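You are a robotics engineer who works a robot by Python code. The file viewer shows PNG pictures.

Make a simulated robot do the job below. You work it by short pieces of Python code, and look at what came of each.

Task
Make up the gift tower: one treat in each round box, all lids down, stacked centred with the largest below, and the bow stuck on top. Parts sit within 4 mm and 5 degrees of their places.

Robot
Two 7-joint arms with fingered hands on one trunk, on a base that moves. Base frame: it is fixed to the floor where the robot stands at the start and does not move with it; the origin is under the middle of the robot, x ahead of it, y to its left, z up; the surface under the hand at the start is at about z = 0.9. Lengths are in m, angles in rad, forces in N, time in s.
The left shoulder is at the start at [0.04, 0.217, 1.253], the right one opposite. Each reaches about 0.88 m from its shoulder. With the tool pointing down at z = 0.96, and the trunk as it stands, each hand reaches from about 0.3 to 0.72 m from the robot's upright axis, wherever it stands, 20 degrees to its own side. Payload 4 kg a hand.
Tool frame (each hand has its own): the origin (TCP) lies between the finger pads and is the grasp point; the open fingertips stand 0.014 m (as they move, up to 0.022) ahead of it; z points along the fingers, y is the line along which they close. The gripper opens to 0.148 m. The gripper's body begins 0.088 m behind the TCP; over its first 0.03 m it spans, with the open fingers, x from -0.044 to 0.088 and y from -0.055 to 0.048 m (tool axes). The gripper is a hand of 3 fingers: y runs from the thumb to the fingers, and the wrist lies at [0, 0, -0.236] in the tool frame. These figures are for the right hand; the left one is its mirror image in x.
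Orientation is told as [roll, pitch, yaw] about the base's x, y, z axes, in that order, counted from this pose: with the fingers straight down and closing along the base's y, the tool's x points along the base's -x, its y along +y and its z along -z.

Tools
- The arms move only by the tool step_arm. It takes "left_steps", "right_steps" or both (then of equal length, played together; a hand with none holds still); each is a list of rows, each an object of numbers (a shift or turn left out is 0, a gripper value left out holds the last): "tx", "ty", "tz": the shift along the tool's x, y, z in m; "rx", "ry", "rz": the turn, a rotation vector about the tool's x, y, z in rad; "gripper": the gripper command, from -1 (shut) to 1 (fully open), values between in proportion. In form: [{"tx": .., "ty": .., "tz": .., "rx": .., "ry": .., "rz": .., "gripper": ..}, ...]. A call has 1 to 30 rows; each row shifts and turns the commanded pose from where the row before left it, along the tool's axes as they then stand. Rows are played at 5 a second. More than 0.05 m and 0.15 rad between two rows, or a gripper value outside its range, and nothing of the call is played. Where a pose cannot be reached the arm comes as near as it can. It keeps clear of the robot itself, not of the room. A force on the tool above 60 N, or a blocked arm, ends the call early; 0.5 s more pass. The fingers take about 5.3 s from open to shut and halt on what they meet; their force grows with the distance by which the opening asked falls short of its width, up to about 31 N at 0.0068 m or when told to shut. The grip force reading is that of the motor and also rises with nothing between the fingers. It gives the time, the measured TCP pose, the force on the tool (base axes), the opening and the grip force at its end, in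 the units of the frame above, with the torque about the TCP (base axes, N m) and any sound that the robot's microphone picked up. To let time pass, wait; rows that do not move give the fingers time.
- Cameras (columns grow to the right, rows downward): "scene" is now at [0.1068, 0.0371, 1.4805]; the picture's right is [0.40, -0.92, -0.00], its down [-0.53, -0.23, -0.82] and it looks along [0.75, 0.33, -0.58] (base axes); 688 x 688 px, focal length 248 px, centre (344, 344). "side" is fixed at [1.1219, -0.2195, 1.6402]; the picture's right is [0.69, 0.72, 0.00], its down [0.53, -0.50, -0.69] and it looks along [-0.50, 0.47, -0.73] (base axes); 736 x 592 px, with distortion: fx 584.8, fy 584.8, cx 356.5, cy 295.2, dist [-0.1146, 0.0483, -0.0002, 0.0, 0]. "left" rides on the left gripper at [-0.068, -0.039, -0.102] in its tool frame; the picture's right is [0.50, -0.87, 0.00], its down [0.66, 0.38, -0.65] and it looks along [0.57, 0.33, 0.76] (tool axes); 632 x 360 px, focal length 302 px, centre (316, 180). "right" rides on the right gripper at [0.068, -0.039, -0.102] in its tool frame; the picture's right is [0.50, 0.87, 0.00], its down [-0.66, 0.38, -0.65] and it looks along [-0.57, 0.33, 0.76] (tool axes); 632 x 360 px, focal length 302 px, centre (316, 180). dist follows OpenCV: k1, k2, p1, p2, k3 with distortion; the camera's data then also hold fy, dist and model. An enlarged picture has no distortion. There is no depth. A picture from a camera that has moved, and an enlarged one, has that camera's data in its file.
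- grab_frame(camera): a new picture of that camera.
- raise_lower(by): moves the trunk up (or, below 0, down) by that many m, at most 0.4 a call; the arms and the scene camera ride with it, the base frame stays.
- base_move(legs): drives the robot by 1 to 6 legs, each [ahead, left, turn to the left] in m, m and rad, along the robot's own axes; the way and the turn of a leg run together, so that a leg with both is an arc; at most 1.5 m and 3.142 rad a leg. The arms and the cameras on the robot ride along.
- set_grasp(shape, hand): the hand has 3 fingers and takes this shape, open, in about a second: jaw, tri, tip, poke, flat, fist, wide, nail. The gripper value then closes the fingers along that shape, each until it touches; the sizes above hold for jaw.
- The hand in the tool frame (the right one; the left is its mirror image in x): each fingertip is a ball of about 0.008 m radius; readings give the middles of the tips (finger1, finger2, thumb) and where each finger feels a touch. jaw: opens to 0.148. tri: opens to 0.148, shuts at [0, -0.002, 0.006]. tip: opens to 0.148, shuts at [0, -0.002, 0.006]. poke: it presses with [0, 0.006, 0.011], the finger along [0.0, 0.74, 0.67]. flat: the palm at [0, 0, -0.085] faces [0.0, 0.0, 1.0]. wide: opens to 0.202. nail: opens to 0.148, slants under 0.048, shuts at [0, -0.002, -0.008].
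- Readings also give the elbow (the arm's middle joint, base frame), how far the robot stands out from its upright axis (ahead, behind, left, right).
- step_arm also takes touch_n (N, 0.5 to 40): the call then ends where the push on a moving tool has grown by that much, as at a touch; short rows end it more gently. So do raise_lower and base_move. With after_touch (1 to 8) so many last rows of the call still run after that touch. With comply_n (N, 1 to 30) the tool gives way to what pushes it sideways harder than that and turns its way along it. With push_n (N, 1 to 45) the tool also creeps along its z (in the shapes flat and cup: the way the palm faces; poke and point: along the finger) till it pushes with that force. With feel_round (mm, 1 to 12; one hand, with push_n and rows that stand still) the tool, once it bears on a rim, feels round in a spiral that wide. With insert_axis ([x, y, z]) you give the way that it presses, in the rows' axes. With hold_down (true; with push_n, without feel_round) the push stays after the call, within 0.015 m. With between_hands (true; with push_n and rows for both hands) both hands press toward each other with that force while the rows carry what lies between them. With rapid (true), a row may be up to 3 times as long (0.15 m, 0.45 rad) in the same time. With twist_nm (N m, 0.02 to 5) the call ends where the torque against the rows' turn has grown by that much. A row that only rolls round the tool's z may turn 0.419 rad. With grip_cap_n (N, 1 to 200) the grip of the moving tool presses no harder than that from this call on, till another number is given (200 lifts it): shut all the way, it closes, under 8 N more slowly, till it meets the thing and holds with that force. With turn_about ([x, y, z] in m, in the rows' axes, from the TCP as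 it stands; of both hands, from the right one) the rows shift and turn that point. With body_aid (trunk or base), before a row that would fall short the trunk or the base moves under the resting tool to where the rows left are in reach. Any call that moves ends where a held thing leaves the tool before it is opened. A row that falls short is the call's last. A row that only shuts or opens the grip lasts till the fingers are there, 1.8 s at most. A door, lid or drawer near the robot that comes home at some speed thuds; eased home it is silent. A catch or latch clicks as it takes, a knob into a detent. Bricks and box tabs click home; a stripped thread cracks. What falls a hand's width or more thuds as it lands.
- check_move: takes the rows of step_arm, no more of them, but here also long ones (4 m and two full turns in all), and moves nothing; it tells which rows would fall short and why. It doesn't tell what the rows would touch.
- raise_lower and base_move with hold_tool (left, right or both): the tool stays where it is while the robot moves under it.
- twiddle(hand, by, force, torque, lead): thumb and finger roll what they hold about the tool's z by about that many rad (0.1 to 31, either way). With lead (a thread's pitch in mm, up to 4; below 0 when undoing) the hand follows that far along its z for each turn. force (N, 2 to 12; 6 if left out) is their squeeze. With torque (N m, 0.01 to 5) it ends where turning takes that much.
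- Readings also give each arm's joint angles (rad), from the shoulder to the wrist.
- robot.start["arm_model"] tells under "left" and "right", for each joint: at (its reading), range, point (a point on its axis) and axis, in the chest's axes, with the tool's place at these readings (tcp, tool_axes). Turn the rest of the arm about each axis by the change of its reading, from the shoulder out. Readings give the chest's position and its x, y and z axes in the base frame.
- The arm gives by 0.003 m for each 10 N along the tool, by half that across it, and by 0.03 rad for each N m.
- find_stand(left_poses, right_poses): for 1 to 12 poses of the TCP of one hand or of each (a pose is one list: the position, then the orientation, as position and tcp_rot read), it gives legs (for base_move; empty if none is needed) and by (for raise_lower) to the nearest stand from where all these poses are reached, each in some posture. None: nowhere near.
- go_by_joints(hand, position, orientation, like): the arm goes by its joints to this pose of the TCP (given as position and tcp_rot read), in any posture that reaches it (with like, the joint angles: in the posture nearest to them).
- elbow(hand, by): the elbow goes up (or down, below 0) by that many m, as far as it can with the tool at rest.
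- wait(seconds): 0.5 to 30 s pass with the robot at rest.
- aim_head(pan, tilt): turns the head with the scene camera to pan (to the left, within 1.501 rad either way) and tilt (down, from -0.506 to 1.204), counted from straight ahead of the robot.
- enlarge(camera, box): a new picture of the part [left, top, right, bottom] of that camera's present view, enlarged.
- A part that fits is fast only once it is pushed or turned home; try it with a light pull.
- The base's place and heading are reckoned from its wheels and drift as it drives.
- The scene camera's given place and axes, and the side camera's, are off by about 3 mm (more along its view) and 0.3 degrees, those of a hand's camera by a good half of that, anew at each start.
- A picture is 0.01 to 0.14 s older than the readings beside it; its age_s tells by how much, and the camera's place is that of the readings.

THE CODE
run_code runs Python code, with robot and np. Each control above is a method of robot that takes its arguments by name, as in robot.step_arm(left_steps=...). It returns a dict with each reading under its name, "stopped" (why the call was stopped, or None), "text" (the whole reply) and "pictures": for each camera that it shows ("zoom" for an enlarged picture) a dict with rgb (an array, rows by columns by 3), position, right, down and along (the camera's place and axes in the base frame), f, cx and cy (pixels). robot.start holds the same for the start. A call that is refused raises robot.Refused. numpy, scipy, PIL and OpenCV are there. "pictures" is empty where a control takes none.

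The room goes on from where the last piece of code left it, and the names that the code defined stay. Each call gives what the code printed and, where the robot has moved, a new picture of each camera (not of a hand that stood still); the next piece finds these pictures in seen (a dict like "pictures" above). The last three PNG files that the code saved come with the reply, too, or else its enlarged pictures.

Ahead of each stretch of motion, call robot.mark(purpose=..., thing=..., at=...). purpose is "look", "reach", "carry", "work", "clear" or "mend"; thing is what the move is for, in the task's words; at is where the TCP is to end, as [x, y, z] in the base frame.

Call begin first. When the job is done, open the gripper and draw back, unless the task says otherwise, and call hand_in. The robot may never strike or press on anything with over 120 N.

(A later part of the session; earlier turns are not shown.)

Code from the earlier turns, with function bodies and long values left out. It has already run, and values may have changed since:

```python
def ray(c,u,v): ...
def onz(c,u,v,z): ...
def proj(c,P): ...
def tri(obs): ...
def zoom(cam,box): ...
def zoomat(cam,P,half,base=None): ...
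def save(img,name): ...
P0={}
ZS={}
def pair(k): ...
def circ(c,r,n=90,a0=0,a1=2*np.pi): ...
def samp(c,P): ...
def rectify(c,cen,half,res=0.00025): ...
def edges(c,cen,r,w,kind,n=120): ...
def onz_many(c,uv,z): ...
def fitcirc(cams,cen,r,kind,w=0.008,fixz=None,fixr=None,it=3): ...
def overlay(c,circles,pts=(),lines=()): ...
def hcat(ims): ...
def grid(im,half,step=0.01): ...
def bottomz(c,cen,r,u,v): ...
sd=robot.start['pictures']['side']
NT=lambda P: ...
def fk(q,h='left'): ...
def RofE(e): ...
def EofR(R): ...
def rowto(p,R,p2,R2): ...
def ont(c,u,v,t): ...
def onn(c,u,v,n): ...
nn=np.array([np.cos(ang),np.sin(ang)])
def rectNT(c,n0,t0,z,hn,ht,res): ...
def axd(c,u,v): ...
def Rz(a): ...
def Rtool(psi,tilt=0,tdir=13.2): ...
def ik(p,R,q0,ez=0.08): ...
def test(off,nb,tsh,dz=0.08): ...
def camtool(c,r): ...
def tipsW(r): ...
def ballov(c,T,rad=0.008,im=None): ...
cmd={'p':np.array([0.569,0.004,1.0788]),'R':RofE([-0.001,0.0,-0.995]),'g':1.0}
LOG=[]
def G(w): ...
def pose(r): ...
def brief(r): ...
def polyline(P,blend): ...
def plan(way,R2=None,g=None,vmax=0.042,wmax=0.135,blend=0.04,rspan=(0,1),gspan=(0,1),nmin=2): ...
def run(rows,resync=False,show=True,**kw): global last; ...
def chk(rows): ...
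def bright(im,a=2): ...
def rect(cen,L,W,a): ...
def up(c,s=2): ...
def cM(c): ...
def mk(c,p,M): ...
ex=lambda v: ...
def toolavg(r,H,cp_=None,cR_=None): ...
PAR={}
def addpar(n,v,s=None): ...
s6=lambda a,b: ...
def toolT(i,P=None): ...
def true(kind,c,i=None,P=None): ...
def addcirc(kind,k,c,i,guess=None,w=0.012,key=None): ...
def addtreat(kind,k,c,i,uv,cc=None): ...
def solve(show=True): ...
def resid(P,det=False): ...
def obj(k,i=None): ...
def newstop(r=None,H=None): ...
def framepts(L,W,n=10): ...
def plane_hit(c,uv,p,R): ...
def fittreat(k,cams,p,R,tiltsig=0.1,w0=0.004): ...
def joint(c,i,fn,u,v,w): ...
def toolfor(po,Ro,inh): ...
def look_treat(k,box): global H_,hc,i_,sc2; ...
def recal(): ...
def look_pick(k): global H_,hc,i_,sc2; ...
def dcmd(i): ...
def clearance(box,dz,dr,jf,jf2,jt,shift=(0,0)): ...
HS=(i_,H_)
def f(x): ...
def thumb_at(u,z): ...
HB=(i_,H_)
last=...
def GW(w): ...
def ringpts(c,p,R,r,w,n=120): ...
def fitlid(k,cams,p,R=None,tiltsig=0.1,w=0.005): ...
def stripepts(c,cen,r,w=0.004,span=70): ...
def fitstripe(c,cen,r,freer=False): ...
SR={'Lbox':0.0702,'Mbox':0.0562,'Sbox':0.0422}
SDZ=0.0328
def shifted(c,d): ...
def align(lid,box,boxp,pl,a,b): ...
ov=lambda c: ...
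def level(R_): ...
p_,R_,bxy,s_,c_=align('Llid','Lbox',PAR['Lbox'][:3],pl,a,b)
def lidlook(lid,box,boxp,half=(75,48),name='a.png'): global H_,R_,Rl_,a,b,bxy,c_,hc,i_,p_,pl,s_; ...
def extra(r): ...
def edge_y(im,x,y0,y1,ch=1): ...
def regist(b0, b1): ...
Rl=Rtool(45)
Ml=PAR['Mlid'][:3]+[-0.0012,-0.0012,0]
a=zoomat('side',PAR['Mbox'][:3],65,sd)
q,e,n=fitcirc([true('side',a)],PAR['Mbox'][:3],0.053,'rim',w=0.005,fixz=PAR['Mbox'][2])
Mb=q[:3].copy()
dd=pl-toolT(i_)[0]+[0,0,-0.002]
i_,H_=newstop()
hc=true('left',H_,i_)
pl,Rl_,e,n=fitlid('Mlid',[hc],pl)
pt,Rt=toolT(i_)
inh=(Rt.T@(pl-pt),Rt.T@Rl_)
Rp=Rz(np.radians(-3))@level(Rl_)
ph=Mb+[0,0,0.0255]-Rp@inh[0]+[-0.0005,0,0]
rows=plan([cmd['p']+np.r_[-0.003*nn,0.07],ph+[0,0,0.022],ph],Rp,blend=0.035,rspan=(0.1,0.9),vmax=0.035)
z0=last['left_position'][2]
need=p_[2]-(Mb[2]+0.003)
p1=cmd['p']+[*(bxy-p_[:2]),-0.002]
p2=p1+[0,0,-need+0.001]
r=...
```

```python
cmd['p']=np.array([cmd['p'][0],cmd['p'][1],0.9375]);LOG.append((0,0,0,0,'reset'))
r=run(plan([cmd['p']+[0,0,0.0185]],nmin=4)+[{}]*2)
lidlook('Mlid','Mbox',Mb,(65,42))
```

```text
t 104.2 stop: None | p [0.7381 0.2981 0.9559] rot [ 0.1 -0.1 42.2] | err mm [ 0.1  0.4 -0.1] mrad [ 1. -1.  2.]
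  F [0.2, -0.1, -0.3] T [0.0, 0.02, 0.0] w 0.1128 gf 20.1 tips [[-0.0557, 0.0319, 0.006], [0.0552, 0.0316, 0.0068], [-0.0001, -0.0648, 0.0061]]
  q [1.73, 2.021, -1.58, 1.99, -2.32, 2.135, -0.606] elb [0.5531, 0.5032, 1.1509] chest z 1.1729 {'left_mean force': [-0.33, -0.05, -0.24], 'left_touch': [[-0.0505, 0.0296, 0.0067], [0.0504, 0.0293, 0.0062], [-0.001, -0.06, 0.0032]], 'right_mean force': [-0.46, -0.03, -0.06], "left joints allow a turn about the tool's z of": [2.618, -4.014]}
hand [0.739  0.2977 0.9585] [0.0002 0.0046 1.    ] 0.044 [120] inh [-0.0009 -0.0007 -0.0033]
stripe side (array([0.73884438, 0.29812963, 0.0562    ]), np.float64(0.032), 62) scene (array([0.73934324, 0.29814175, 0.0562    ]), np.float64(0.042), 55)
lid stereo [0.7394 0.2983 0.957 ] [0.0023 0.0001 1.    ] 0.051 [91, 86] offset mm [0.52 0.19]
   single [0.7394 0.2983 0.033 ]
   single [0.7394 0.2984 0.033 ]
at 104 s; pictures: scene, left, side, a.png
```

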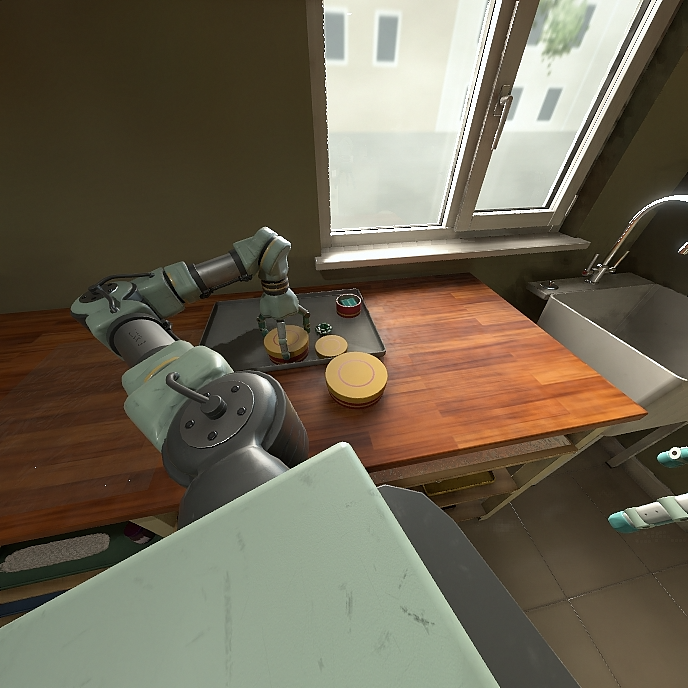

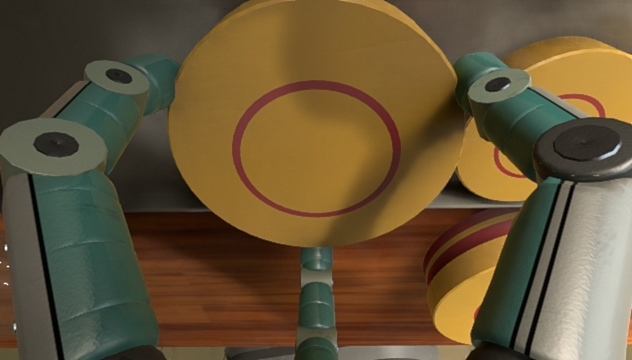

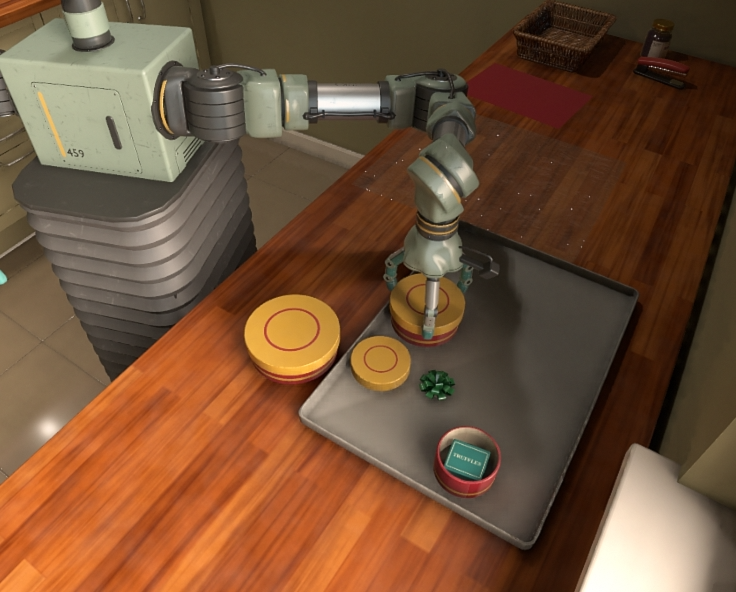

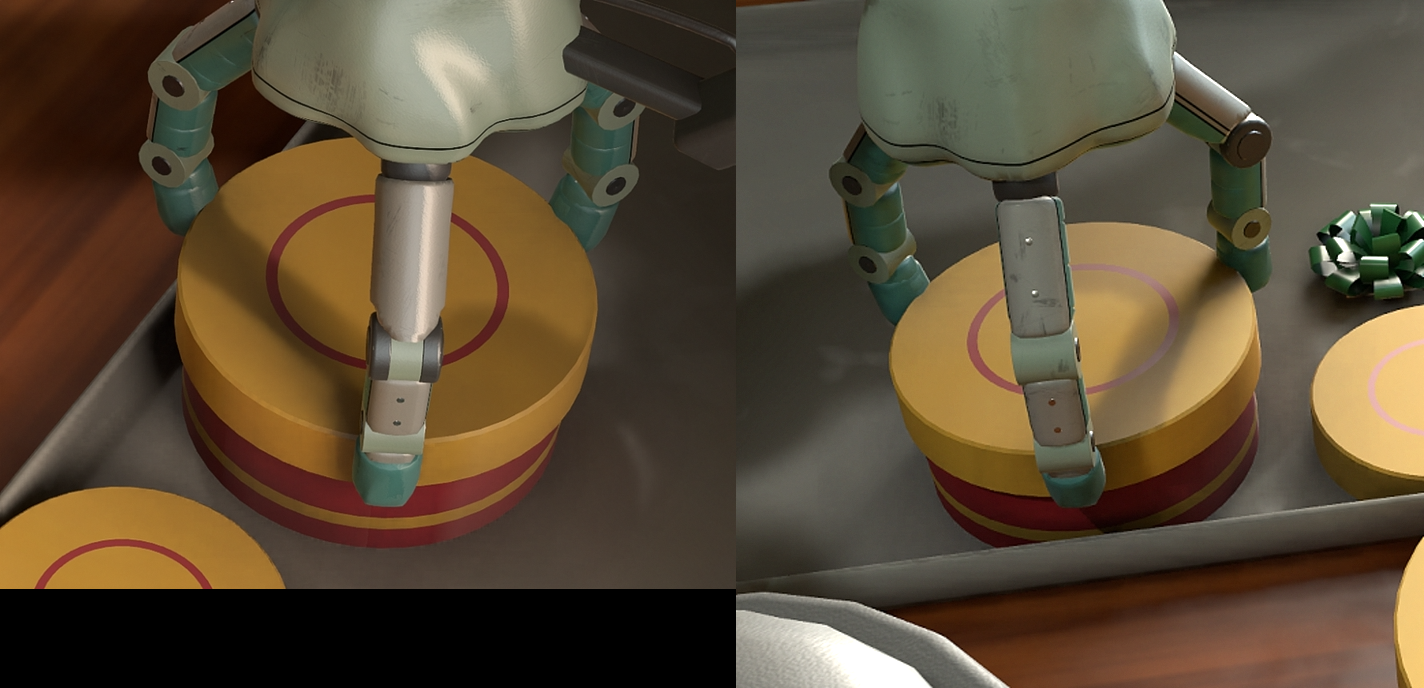

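```python
print(joint(hc,i_,'F1',117,75,0.0082),joint(hc,i_,'F1',53,143,0.0092),joint(hc,i_,'T',499,84,0.0082))
r=run(plan([cmd['p']+[-0.0003,0,-0.0075]],nmin=3))
robot.mark(purpose='clear',thing='middle lid',at=(cmd['p']+[0,0,0.035]).tolist())
r=run([{'gripper':GW(0.130)}])
lidlook('Mlid','Mbox',Mb,(65,42),'c.png');Mtop=p_.copy();Mb[:2]=bxy
a=zoomat('side',np.array([0.78,0.2,0.92]),95,sd);b=zoomat('scene',np.array([0.78,0.2,0.92]),50);s_=true('side',a);c_=true('scene',b)
cen=PAR['Slid'][:3]
save(bright(hcat([grid(rectify(c,[cen[0],cen[1],0.9245],0.13,0.0004),0.13,0.02) for c in (s_,c_)]),1.6),'a.png')
save(bright(hcat([grid(rectify(c,[cen[0],cen[1],0.905],0.13,0.0004),0.13,0.02) for c in (s_,true('left',HB[1],HB[0]))]),1.6),'b.png')
cams=[true('side',ZS['bow']),true('scene',zoomat('scene',P0['bow'],20)),true('left',HB[1],HB[0]),true('left',HS[1],HS[0])]
save(bright(np.concatenate([hcat([grid(rectify(c,[0.841,0.213,z],0.04,0.00022),0.04) for c in cams]) for z in (0.912,0.925)],0),1.8),'c.png')
```

```text
[ 0.0716 -0.0171] [ 0.0683 -0.0511] [ 0.067  -0.0179]
t 105.4 stop: None | p [0.738  0.2977 0.9495] rot [ 0.1 -0.2 42.3] | err mm [0.3 0.  1. ] mrad [ 3. -2.  4.]
  F [-1.1, 0.6, 5.5] T [0.09, -0.01, 0.0] w 0.1128 gf 19.8 tips [[-0.0557, 0.0319, 0.006], [0.0552, 0.0316, 0.0068], [-0.0001, -0.0648, 0.0061]]
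  q [1.735, 2.023, -1.6, 1.991, -2.316, 2.112, -0.593] elb [0.5557, 0.5076, 1.1515] chest z 1.1708 {'left_touch': [[-0.0509, 0.0312, 0.0064], [0.0508, 0.0288, 0.0057], [-0.001, -0.0604, 0.0038]], "left joints allow a turn about the tool's z of": [2.618, -4.014]}
t 107.5 stop: None | p [0.7386 0.2973 0.951 ] rot [ 0.1  0.  42.3] | err mm [ 0.9 -0.4  2.5] mrad [-0.  1.  4.]
  F [-0.9, 1.8, 0.2] T [-0.03, -0.01, 0.02] w 0.1308 gf 0.0 tips [[-0.0632, 0.0371, 0.0053], [0.0626, 0.0375, 0.0068], [0.0004, -0.0736, 0.0059]]
  q [1.733, 2.021, -1.597, 1.99, -2.314, 2.115, -0.593] elb [0.5523, 0.5041, 1.1522] chest z 1.1727 {'left_mean force': [-0.01, 0.04, 0.11], 'right_mean force': [0.0, -0.06, 0.17], "left joints allow a turn about the tool's z of": [2.618, -4.014]}
hand [0.7404 0.2968 0.9528] [-0.0011  0.0024  1.    ] 0.003 [120] inh [-0.0009 -0.0007 -0.0031]
stripe side (array([0.73930034, 0.29785643, 0.0562    ]), np.float64(0.032), 48) scene (array([0.73985023, 0.29796745, 0.0562    ]), np.float64(0.042), 52)
lid stereo [0.7398 0.2976 0.9521] [-0.0006 -0.0028  1.    ] 0.05 [91, 87] offset mm [ 0.53 -0.26]
   single [0.7398 0.2976 0.033 ]
   single [0.7398 0.2976 0.033 ]
at 107 s; pictures: scene, left, side, a.png, b.png, c.png
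```

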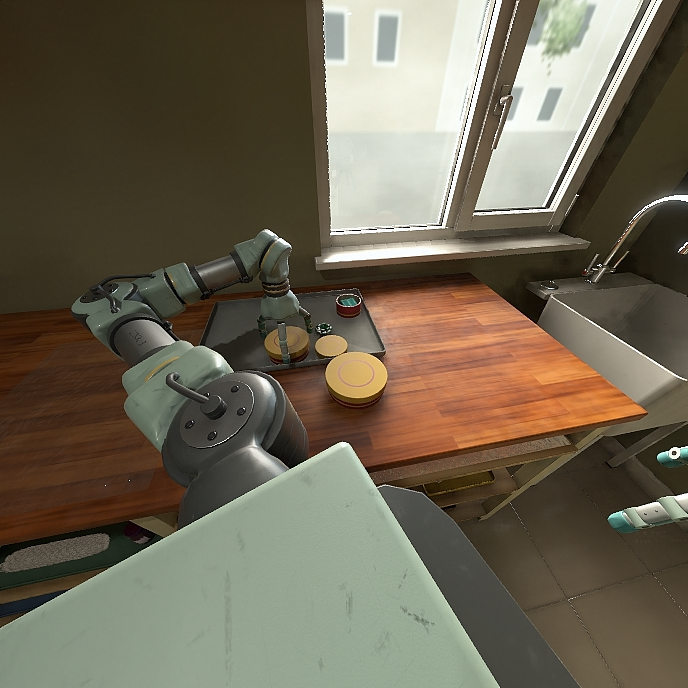

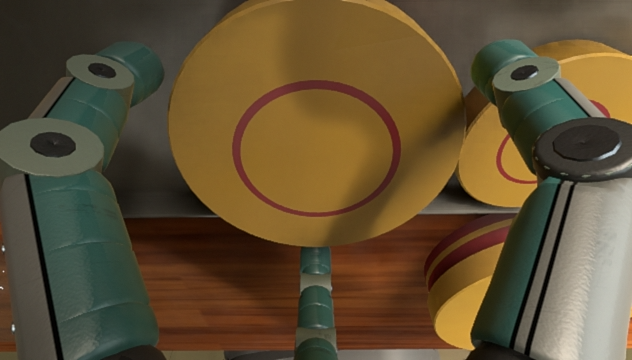

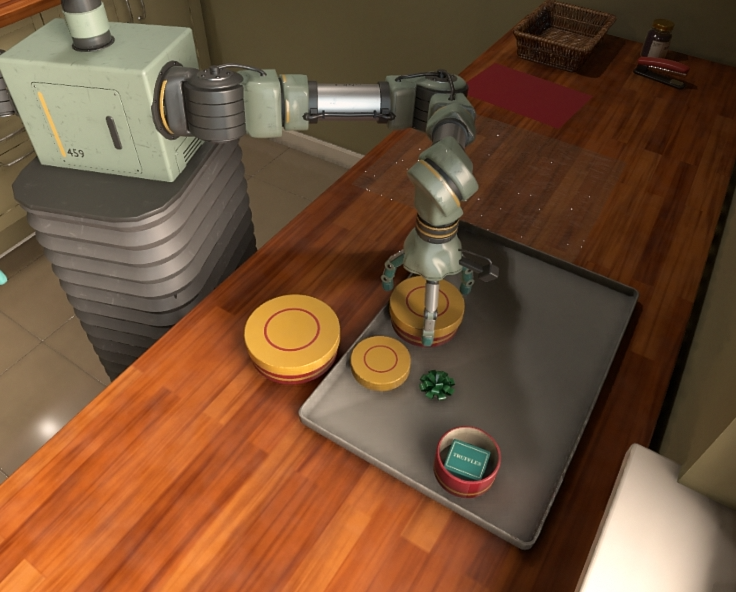

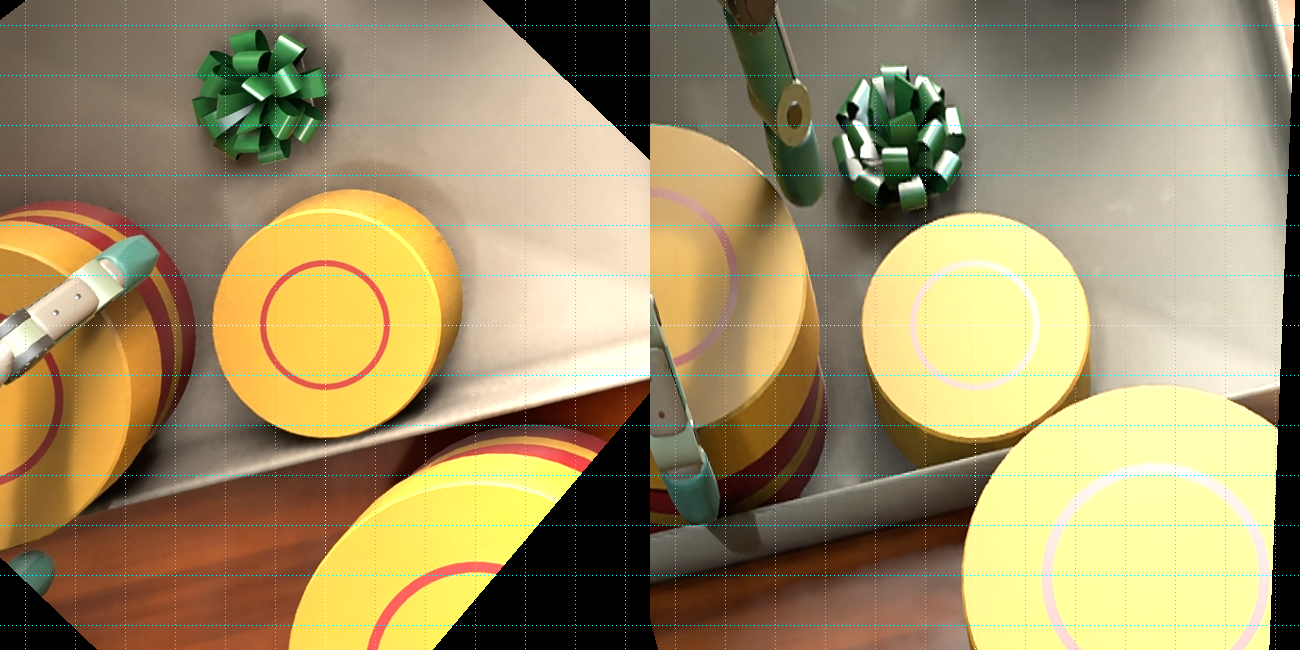

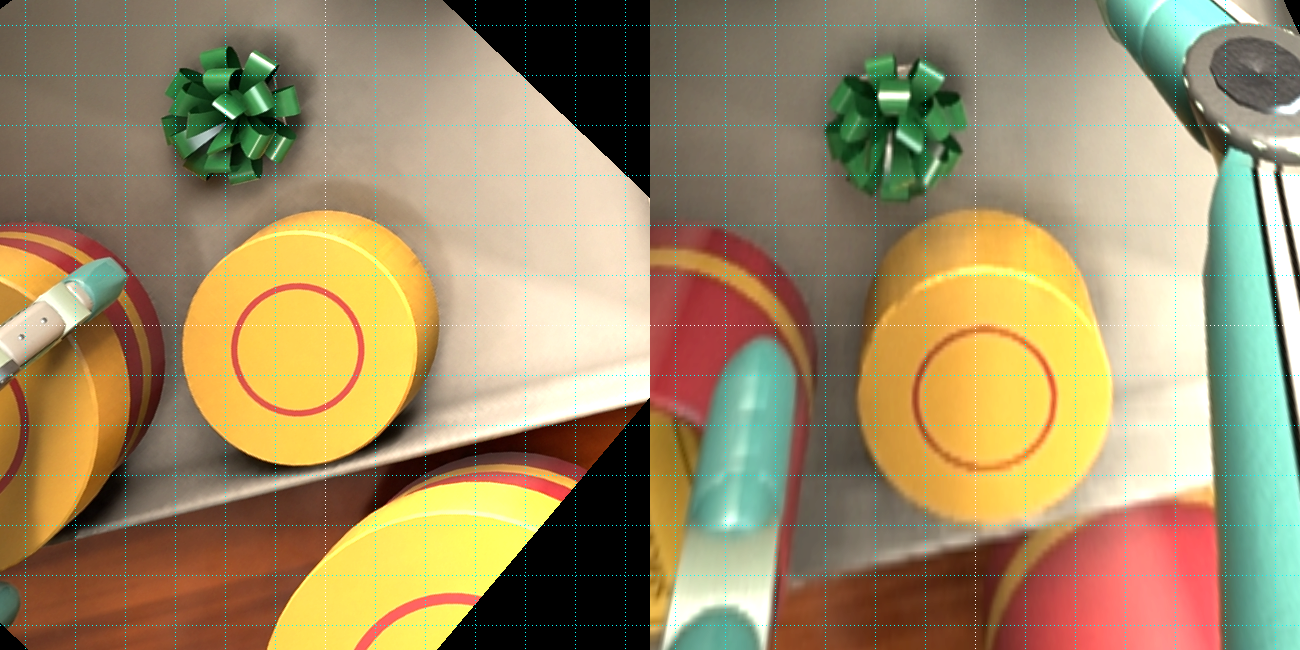

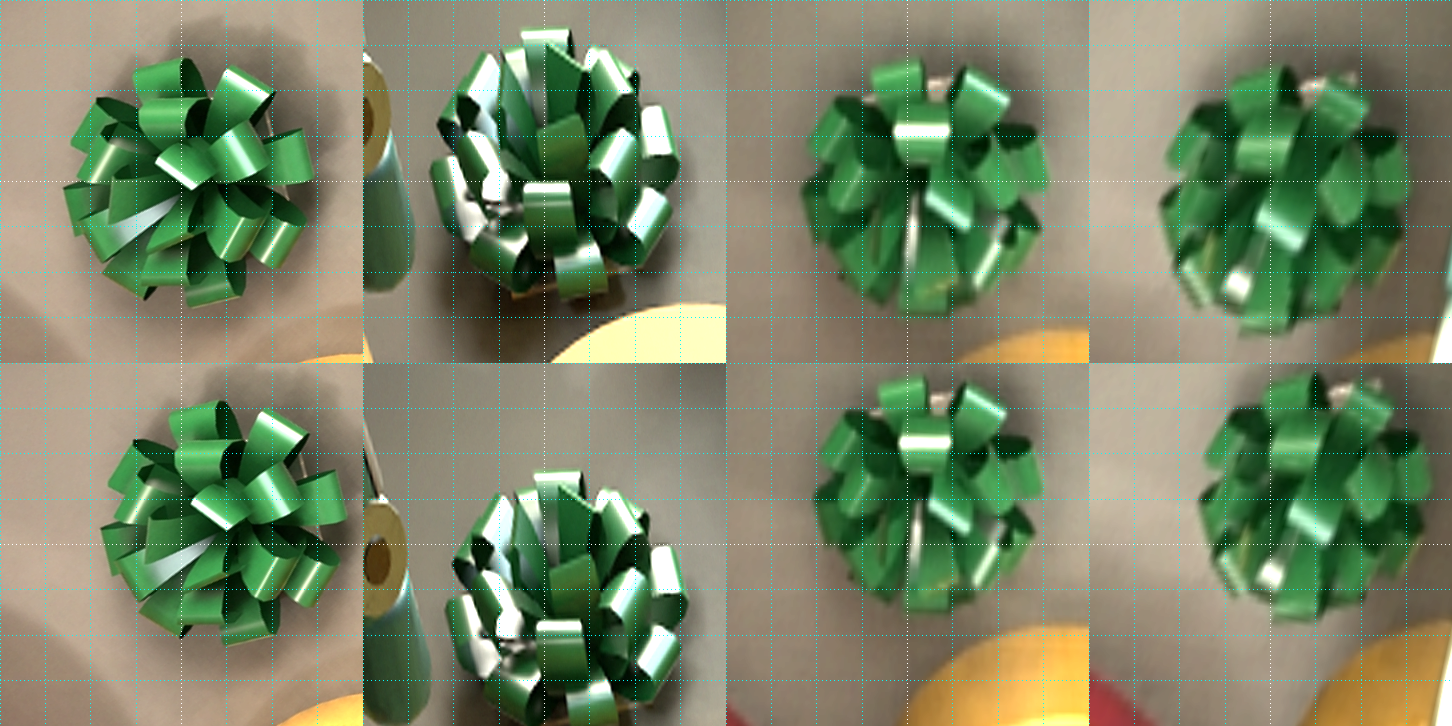

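```python
Rl=Rtool(101);Sl=PAR['Slid'][:3]+[-0.0008,-0.0008,0];ph=Sl+[0,0,0.042]
rows=plan([cmd['p']+[0,0,0.048],ph+[0,0,0.028],ph],Rl,GW(0.099),blend=0.024,vmax=0.03,rspan=(0.13,0.88),gspan=(0.2,0.85))
if chk(rows):
    robot.mark(purpose='reach',thing='small lid',at=(Sl-[0,0,0.001]).tolist())
    r=run(rows)
    i_,H_=newstop();hc=true('left',H_,i_);pl,Rl_,e,n=fitlid('Slid',[hc],Sl);print(pl.round(4),Rl_[:,2].round(4),e,n,toolT(i_)[0].round(4))
    print(fitlid('Slid',[hc],Sl,tiltsig=0.002))
    a=zoomat('side',Sl+[0,0,.02],75,sd);b=zoomat('scene',Sl+[0,0,.02],48);save(hcat([a['rgb'],bright(b['rgb'],1.3)]),'a.png')
```

```text
14 every row is in reach
t 110.6 stop: None | p [0.753  0.1761 0.966 ] rot [ -0.1   0.  101.1] | err mm [-0.4 -1.  -0.4] mrad [ 0. -2.  1.]
  F [-0.2, 0.1, -0.4] T [0.0, 0.01, 0.05] w 0.1005 gf 0.1 tips [[-0.0485, 0.0284, 0.0066], [0.0503, 0.029, 0.0057], [0.0003, -0.0562, 0.0061]]
  q [1.862, 1.717, -1.716, 1.957, -2.292, 2.126, 0.702] elb [0.6306, 0.4296, 1.1665] chest z 1.1741 {"left joints allow a turn about the tool's z of": [3.665, -2.618]}
[0.7522 0.1769 0.9249] [-0.0008  0.0003  1.    ] 0.006 [120] [0.753  0.1767 0.9655]
(array([0.75221771, 0.17694057, 0.92495316]), array([[ 0.99999999,  0.        , -0.00011464],
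       [ 0.        ,  1.        ,  0.00006468],
       [ 0.00011464, -0.00006468,  0.99999999]]), np.float64(0.004), [120])
at 111 s; pictures: scene, left, side, a.png
```

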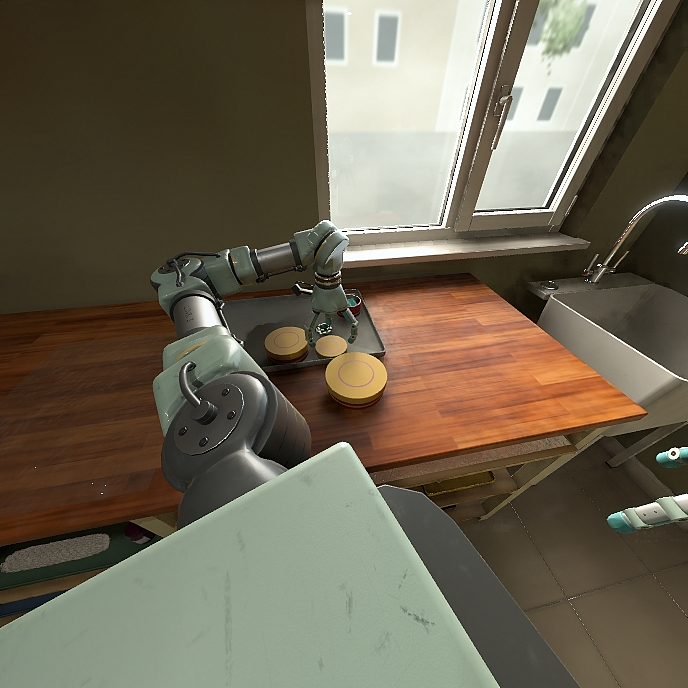

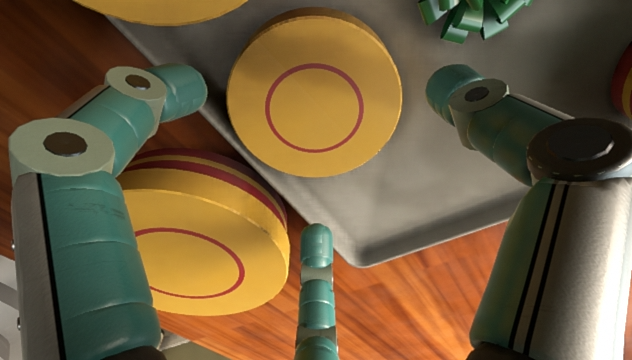

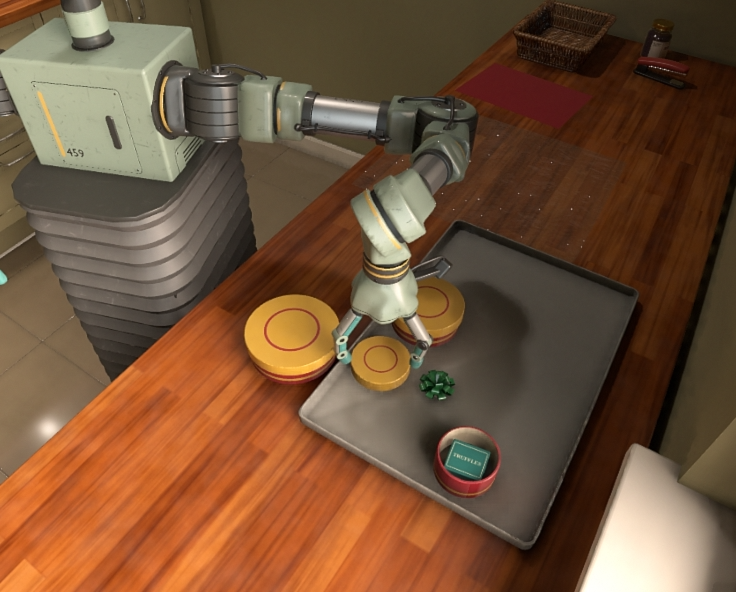

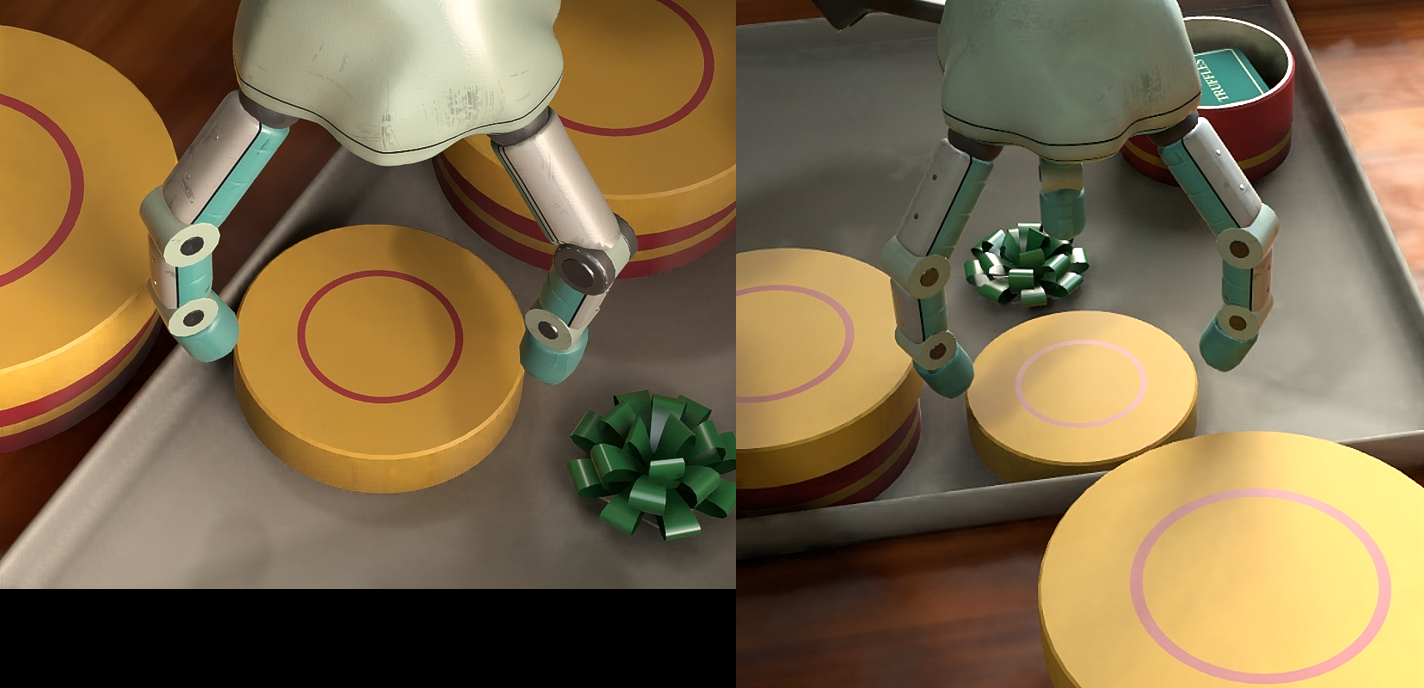

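```python
a=zoomat('side',PAR['Sbox'][:3],65,sd);q,e,n=fitcirc([true('side',a)],np.array([0.9555,0.1374,0.9492]),0.039,'rim',w=0.005,fixz=0.9492);print(q.round(4),e,n,fitstripe(true('side',a),q[:3]-[0,0,SDZ],SR['Sbox']));Sb=q[:3].copy()
dd=pl-toolT(i_)[0]+[0,-0.0003,-0.0017]
r=run(plan([cmd['p']+dd],vmax=0.012),touch_n=3)
assert not r['stopped']
r=run([{'gripper':-1}],grip_cap_n=14)
i_,H_=newstop();hc=true('left',H_,i_);pl,Rl_,e,n=fitlid('Slid',[hc],pl);pt,Rt=toolT(i_);inh=(Rt.T@(pl-pt),Rt.T@Rl_);print(pl.round(4),Rl_[:,2].round(4),e,n,inh[0].round(4))
recal()
Rp=Rz(np.radians(-8))@level(Rl_);ph=Sb+[0,0,0.0262]-Rp@inh[0]+[-0.0015,-0.0012,0]
rows=plan([cmd['p']+[0,0,0.075],ph+[0,0,0.022],ph],Rp,blend=0.03,rspan=(0.2,0.9),vmax=0.035)
if all(t is not None for t in r.get('left_touch',[None])) and chk(rows):
    robot.mark(purpose='carry',thing='small lid',at=(ph-[0,0,0.023]).tolist())
    r=run(rows);lidlook('Slid','Sbox',Sb,(62,30))
```

```text
[0.9556 0.1373 0.9492 0.0387] 9.487120295494783e-05 [120] (array([0.9557863 , 0.13720301, 0.0422    ]), np.float64(0.024), 54)
t 112.9 stop: None | p [0.7531 0.176  0.9239] rot [  0.    0.  101.1] | err mm [ 0.5 -1.  -0.3] mrad [ 0. -0.  1.]
  F [0.3, 0.9, -0.2] T [0.02, 0.01, -0.04] w 0.1005 gf 0.2 tips [[-0.0485, 0.0284, 0.0066], [0.0503, 0.029, 0.0057], [0.0003, -0.0562, 0.0061]]
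  q [1.869, 1.726, -1.855, 1.963, -2.244, 1.944, 0.799] elb [0.6327, 0.4304, 1.1554] chest z 1.17 {"left joints allow a turn about the tool's z of": [3.84, -2.269]}
t 114.1 stop: None | p [0.753  0.1761 0.9238] rot [ -0.1   0.  101.1] | err mm [ 0.4 -0.9 -0.4] mrad [ 0. -2.  1.]
  F [0.3, 0.3, -0.3] T [0.01, -0.01, 0.0] w 0.0858 gf 13.2 tips [[-0.0442, 0.025, 0.0067], [0.0431, 0.0238, 0.0055], [-0.0007, -0.052, 0.0064]]
  q [1.869, 1.728, -1.855, 1.963, -2.246, 1.944, 0.799] elb [0.6327, 0.4304, 1.1554] chest z 1.17 {'left_mean force': [-0.05, -0.11, -0.01], 'left_touch': [[-0.0401, 0.0229, 0.0061], [0.0377, 0.0225, 0.0059], [-0.0007, -0.0468, 0.005]], 'right_mean force': [0.22, -0.27, 0.24], "left joints allow a turn about the tool's z of": [3.84, -2.269]}
[0.7552 0.1774 0.9259] [ 0.0022 -0.0052  1.    ] 0.004 [120] [-0.0009 -0.0013 -0.0024]
recal [ 0.4 -0.4  0.3  1.4 -0.9  2.1]
12 every row is in reach
t 117.1 stop: None | p [0.9533 0.1343 0.9711] rot [-0.1  0.2 92.8] | err mm [ 0.4 -0.9 -1.9] mrad [ 0.  1. -5.]
  F [-0.6, 0.1, -0.4] T [-0.02, 0.01, 0.0] w 0.0856 gf 14.0 tips [[-0.0442, 0.025, 0.0067], [0.0431, 0.0238, 0.0055], [-0.0007, -0.052, 0.0064]]
  q [1.747, 1.218, -1.719, 0.801, -2.187, 1.979, -0.023] elb [0.697, 0.2679, 1.1944] chest z 1.1717 {'left_touch': [[-0.0392, 0.0234, 0.0064], [0.038, 0.0227, 0.0065], [-0.0012, -0.0469, 0.0048]], "left joints allow a turn about the tool's z of": [2.967, -3.142]}
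hand [0.9541 0.1357 0.9733] [ 0.0011 -0.002   1.    ] 0.004 [120] inh [-0.0008 -0.001  -0.0023]
stripe side (array([0.95577372, 0.13720361, 0.0422    ]), np.float64(0.023), 55) scene (array([0.95609033, 0.13691885, 0.0422    ]), np.float64(0.036), 70)
lid stereo [0.9549 0.1369 0.9731] [ 0.0019 -0.0001  1.    ] 0.048 [92, 114] offset mm [-0.9  -0.33]
   single [0.9549 0.1369 0.0248]
   single [0.9549 0.1368 0.0247]
at 117 s; pictures: scene, left, side, a.png
```

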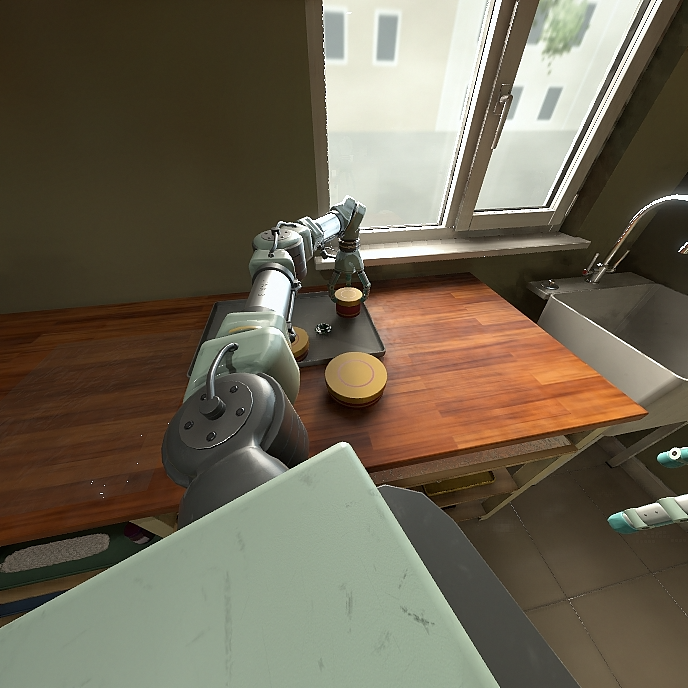

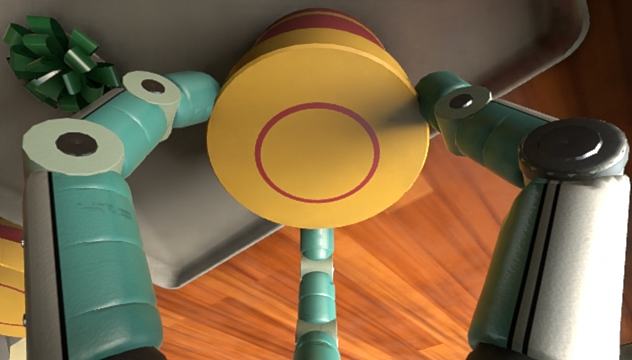

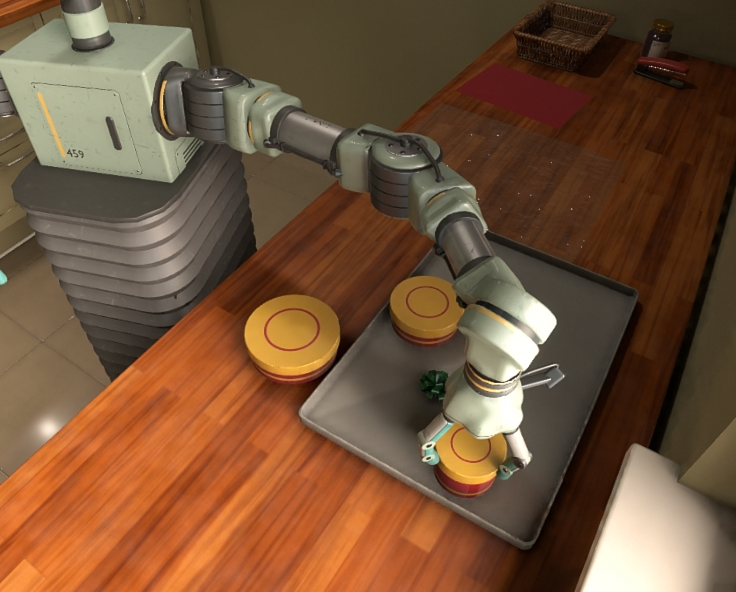

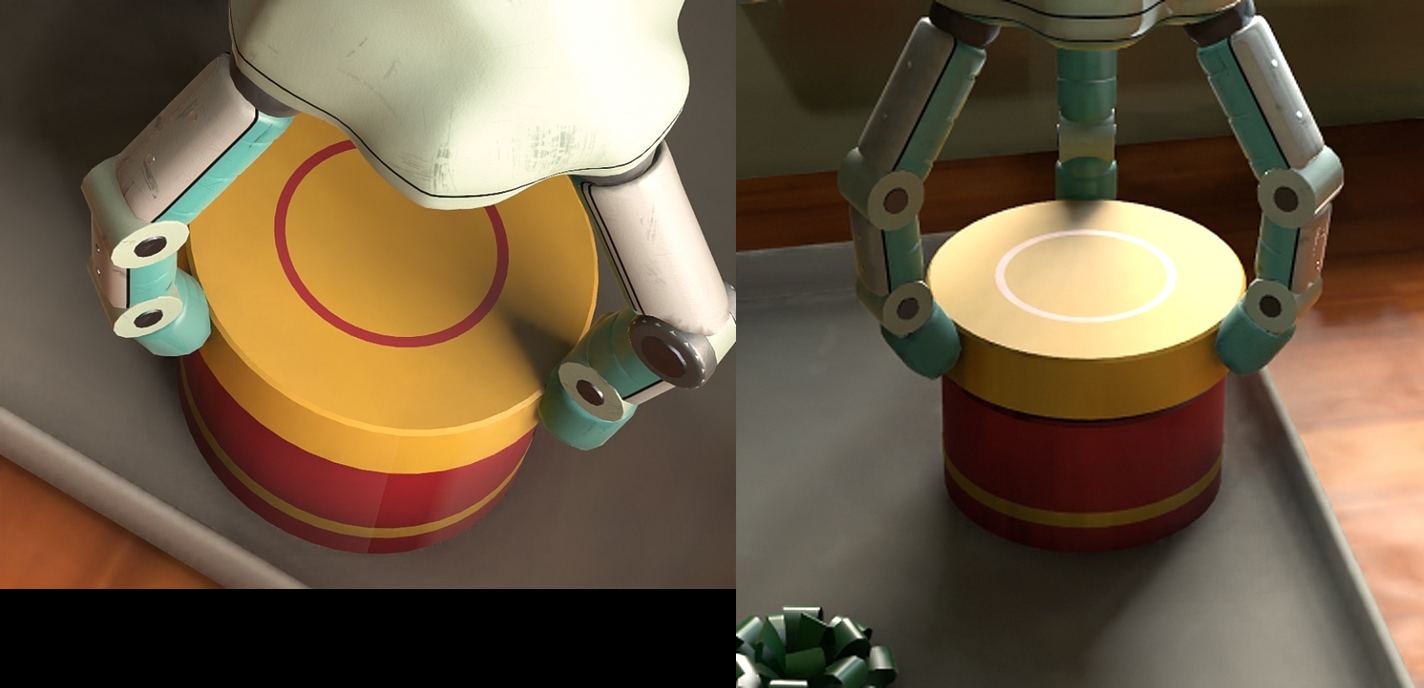

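```python
print(joint(hc,i_,'F1',152,86,0.0082),joint(hc,i_,'T',460,101,0.0082))
z0=last['left_position'][2];need=p_[2]-(Sb[2]+0.003)
p1=cmd['p']+[*(bxy-p_[:2]),-0.002];p2=p1+[0,0,-need+0.0]
r=run(plan([p1,p2],vmax=0.004,blend=0.001),touch_n=5);print(need,z0-r['left_position'][2])
if z0-r['left_position'][2]>need-0.004:
    robot.mark(purpose='work',thing='small lid',at=cmd['p'].tolist())
    r=run(plan([cmd['p']+[0,0,-0.005]],nmin=2)+[{}]);print(extra(r))
lidlook('Slid','Sbox',Sb,(62,30))
```

```text
[ 0.0628 -0.0146] [ 0.0559 -0.0176]
t 119.2 stop: None | p [0.9548 0.1353 0.9506] rot [-0.1  0.2 92.9] | err mm [ 1.  -0.2  0.4] mrad [ 0.  0. -3.]
  F [1.0, 0.0, 3.6] T [-0.01, -0.03, 0.02] w 0.0856 gf 14.4 tips [[-0.0442, 0.025, 0.0067], [0.0431, 0.0238, 0.0055], [-0.0007, -0.052, 0.0064]]
  q [1.679, 1.22, -1.693, 0.798, -2.145, 1.915, 0.007] elb [0.6984, 0.2647, 1.1871] chest z 1.1717 {'left_touch': [[-0.0401, 0.0215, 0.0062], [0.0381, 0.0219, 0.0065], [-0.001, -0.0468, 0.0041]], "left joints allow a turn about the tool's z of": [2.967, -3.142]}
0.020860110033967927 0.020499999999999963
t 119.8 stop: None | p [0.9548 0.1345 0.9495] rot [-0.2  0.5 92.9] | err mm [ 1.  -1.   4.3] mrad [-4. -2. -3.]
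  F [1.1, 1.7, 10.8] T [0.06, -0.05, 0.03] w 0.0854 gf 13.9 tips [[-0.0436, 0.0234, 0.0057], [0.0424, 0.0239, 0.0061], [-0.0007, -0.052, 0.0064]]
  q [1.672, 1.215, -1.689, 0.787, -2.138, 1.908, 0.005] elb [0.7003, 0.2635, 1.1868] chest z 1.1733 {'left_touch': [[-0.0398, 0.0219, 0.006], [0.0379, 0.0224, 0.0067], [-0.0007, -0.0465, 0.0049]], "left joints allow a turn about the tool's z of": [2.967, -3.142]}
[]
hand [0.9564 0.1357 0.9527] [-0.0008 -0.0014  1.    ] 0.003 [120] inh [-0.0011 -0.0016 -0.0034]
stripe side (array([0.9554733 , 0.13699795, 0.0422    ]), np.float64(0.023), 40) scene (array([0.95567698, 0.13685655, 0.0422    ]), np.float64(0.039), 69)
lid stereo [0.9565 0.1369 0.9521] [ 0.0004 -0.      1.    ] 0.006 [88, 117] offset mm [ 1.05 -0.08]
   single [0.9565 0.1369 0.0248]
   single [0.9565 0.1369 0.0247]
at 120 s; pictures: scene, left, side, a.png
```

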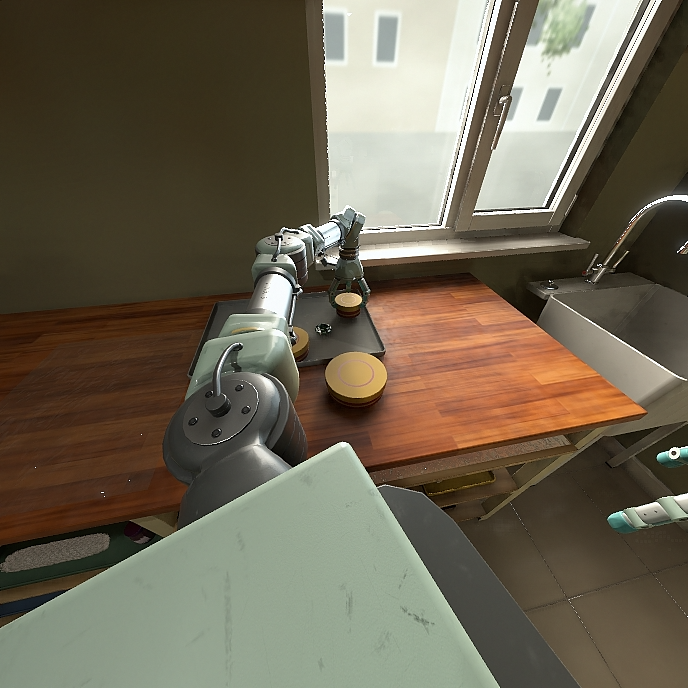

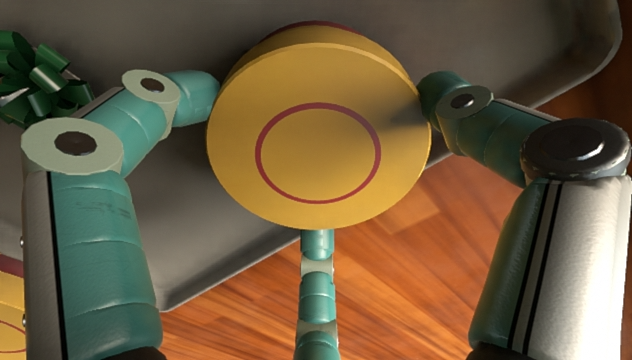

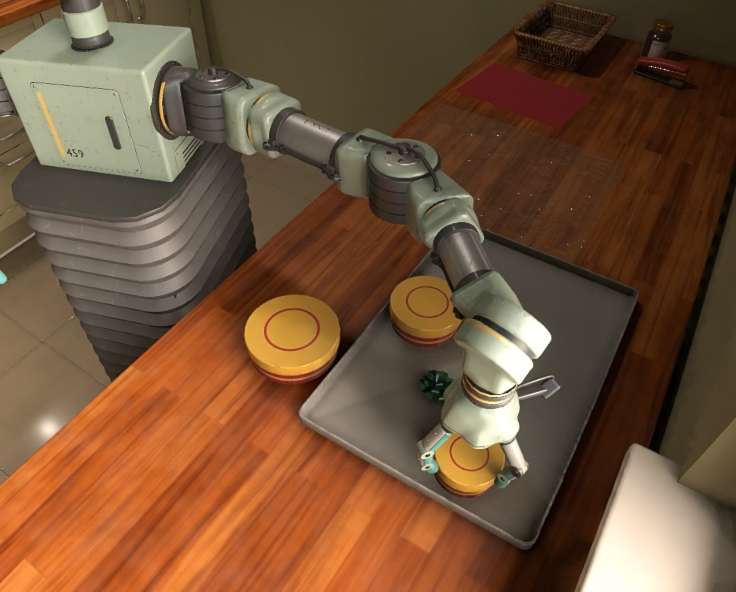

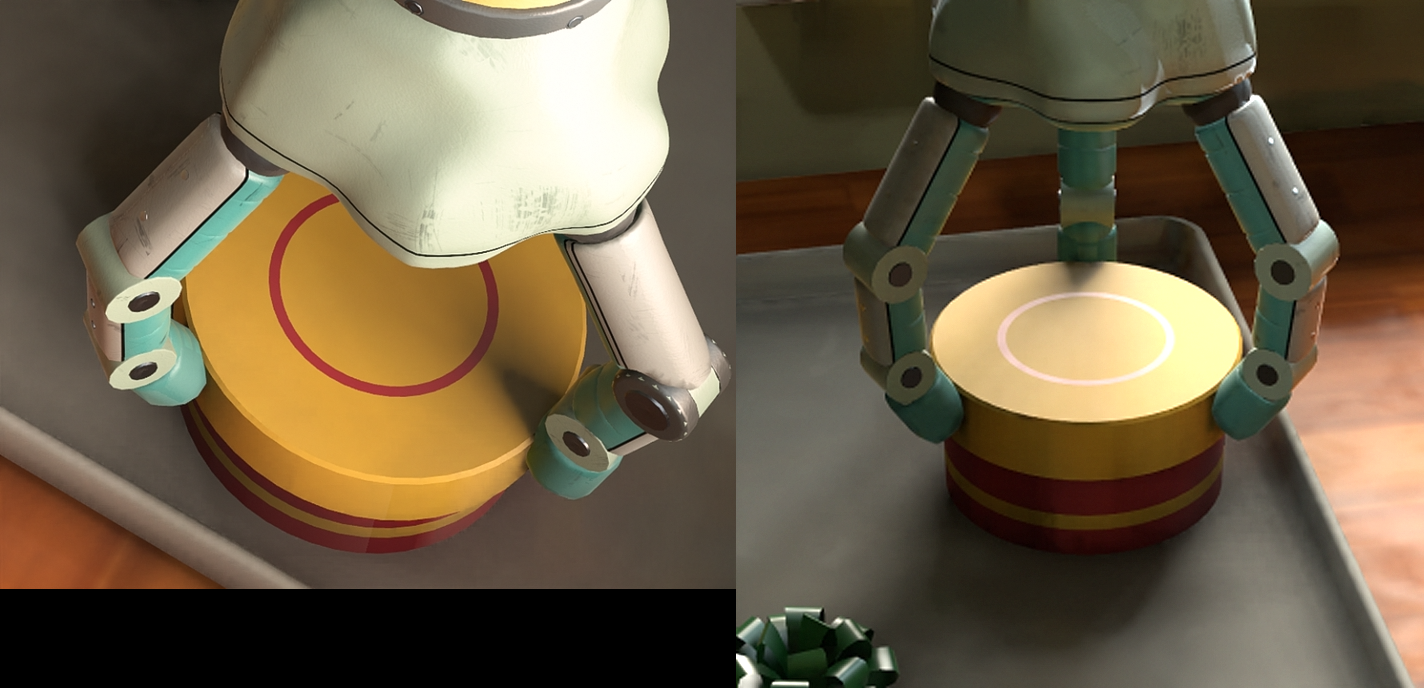

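```python
robot.mark(purpose='clear',thing='small lid',at=(cmd['p']+[0,0,0.05]).tolist());LOG.append((0,0,0,0,'reset'))
r=run(plan([cmd['p']+[-0.0004,0,0.005]],nmin=1)+[{'gripper':GW(0.104)}])
Rm=Rtool(103,5,13)
def grasp_body(top,Rm,yoff,zf):
    # TCP such that the box axis passes tool y=yoff at the tips' level, fingers' tips zf above the box bottom
    p=np.array([top[0],top[1],0])-Rm@np.array([0,yoff,0.006]);p[2]=top[2]-0.047+zf-(Rm@np.array([0,0.03,0.006]))[2];return p
pg=grasp_body(Mtop+[-0.0005,-0.0008,0.0006],Rm,-0.003,0.0125);ph=pg+[0,0,0.055];print(pg)
rows=plan([cmd['p']+[0,0,0.06],ph+[0,0,0.025],ph],Rm,GW(0.144),blend=0.028,vmax=0.035,rspan=(0.15,0.88),gspan=(0.15,0.8))
if 'left_touch' not in r and chk(rows):
    robot.mark(purpose='reach',thing='middle box',at=pg.tolist())
    r=run(rows)
    i_,H_=newstop();hc=true('left',H_,i_);pl,Rl_,e,n=fitlid('Mlid',[hc],Mtop);print(pl.round(4),Rl_[:,2].round(4),e,n,toolT(i_)[0].round(4))
    a=zoomat('side',Sb,62,sd);b=zoomat('scene',Sb,30);Stop_=align('Slid','Sbox',Sb,Sb+[0,0,0.003],a,b)
```

```text
t 122.2 stop: None | p [0.9527 0.1346 0.9509] rot [ 0.1  0.3 92.9] | err mm [-0.7 -0.9  0.7] mrad [-1.  3. -4.]
  F [-0.3, -0.9, 0.6] T [0.02, -0.06, -0.02] w 0.1006 gf 0.1 tips [[-0.0528, 0.0295, 0.0055], [0.0516, 0.0303, 0.0056], [-0.0007, -0.06, 0.006]]
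  q [1.679, 1.225, -1.691, 0.813, -2.145, 1.915, 0.016] elb [0.6969, 0.2682, 1.1837] chest z 1.1709 {"left joints allow a turn about the tool's z of": [2.967, -3.142]}
[0.73590936 0.29600963 0.92682691]
13 every row is in reach
t 125.1 stop: None | p [0.7355 0.2968 0.9811] rot [ -4.9   0.  102.9] | err mm [-0.4  0.8 -0.7] mrad [-0.  1. -2.]
  F [-0.5, 0.3, 0.0] T [-0.01, 0.0, 0.0] w 0.1437 gf 0.0 tips [[-0.0686, 0.0399, 0.0061], [0.0691, 0.0401, 0.0057], [0.0, -0.0798, 0.0056]]
  q [1.798, 2.039, -1.527, 2.077, -2.445, 2.267, 0.422] elb [0.5497, 0.5118, 1.1473] chest z 1.1751 {"left joints allow a turn about the tool's z of": [3.665, -2.793]}
[0.7396 0.297  0.952 ] [-0.004  -0.0028  1.    ] 0.007 [120] [0.7354 0.2967 0.9807]
stripe side (array([0.95550998, 0.13711065, 0.0422    ]), np.float64(0.022), 41) scene (array([0.95590412, 0.13694186, 0.0422    ]), np.float64(0.037), 67)
lid stereo [0.9566 0.1371 0.9521] [ 0.0005 -0.0004  1.    ] 0.002 [120, 120] offset mm [ 1.07 -0.04]
   single [0.9566 0.1371 0.0248]
   single [0.9566 0.1371 0.0247]
at 125 s; pictures: scene, left, side, 310_zoom.png, 312_zoom.png
```

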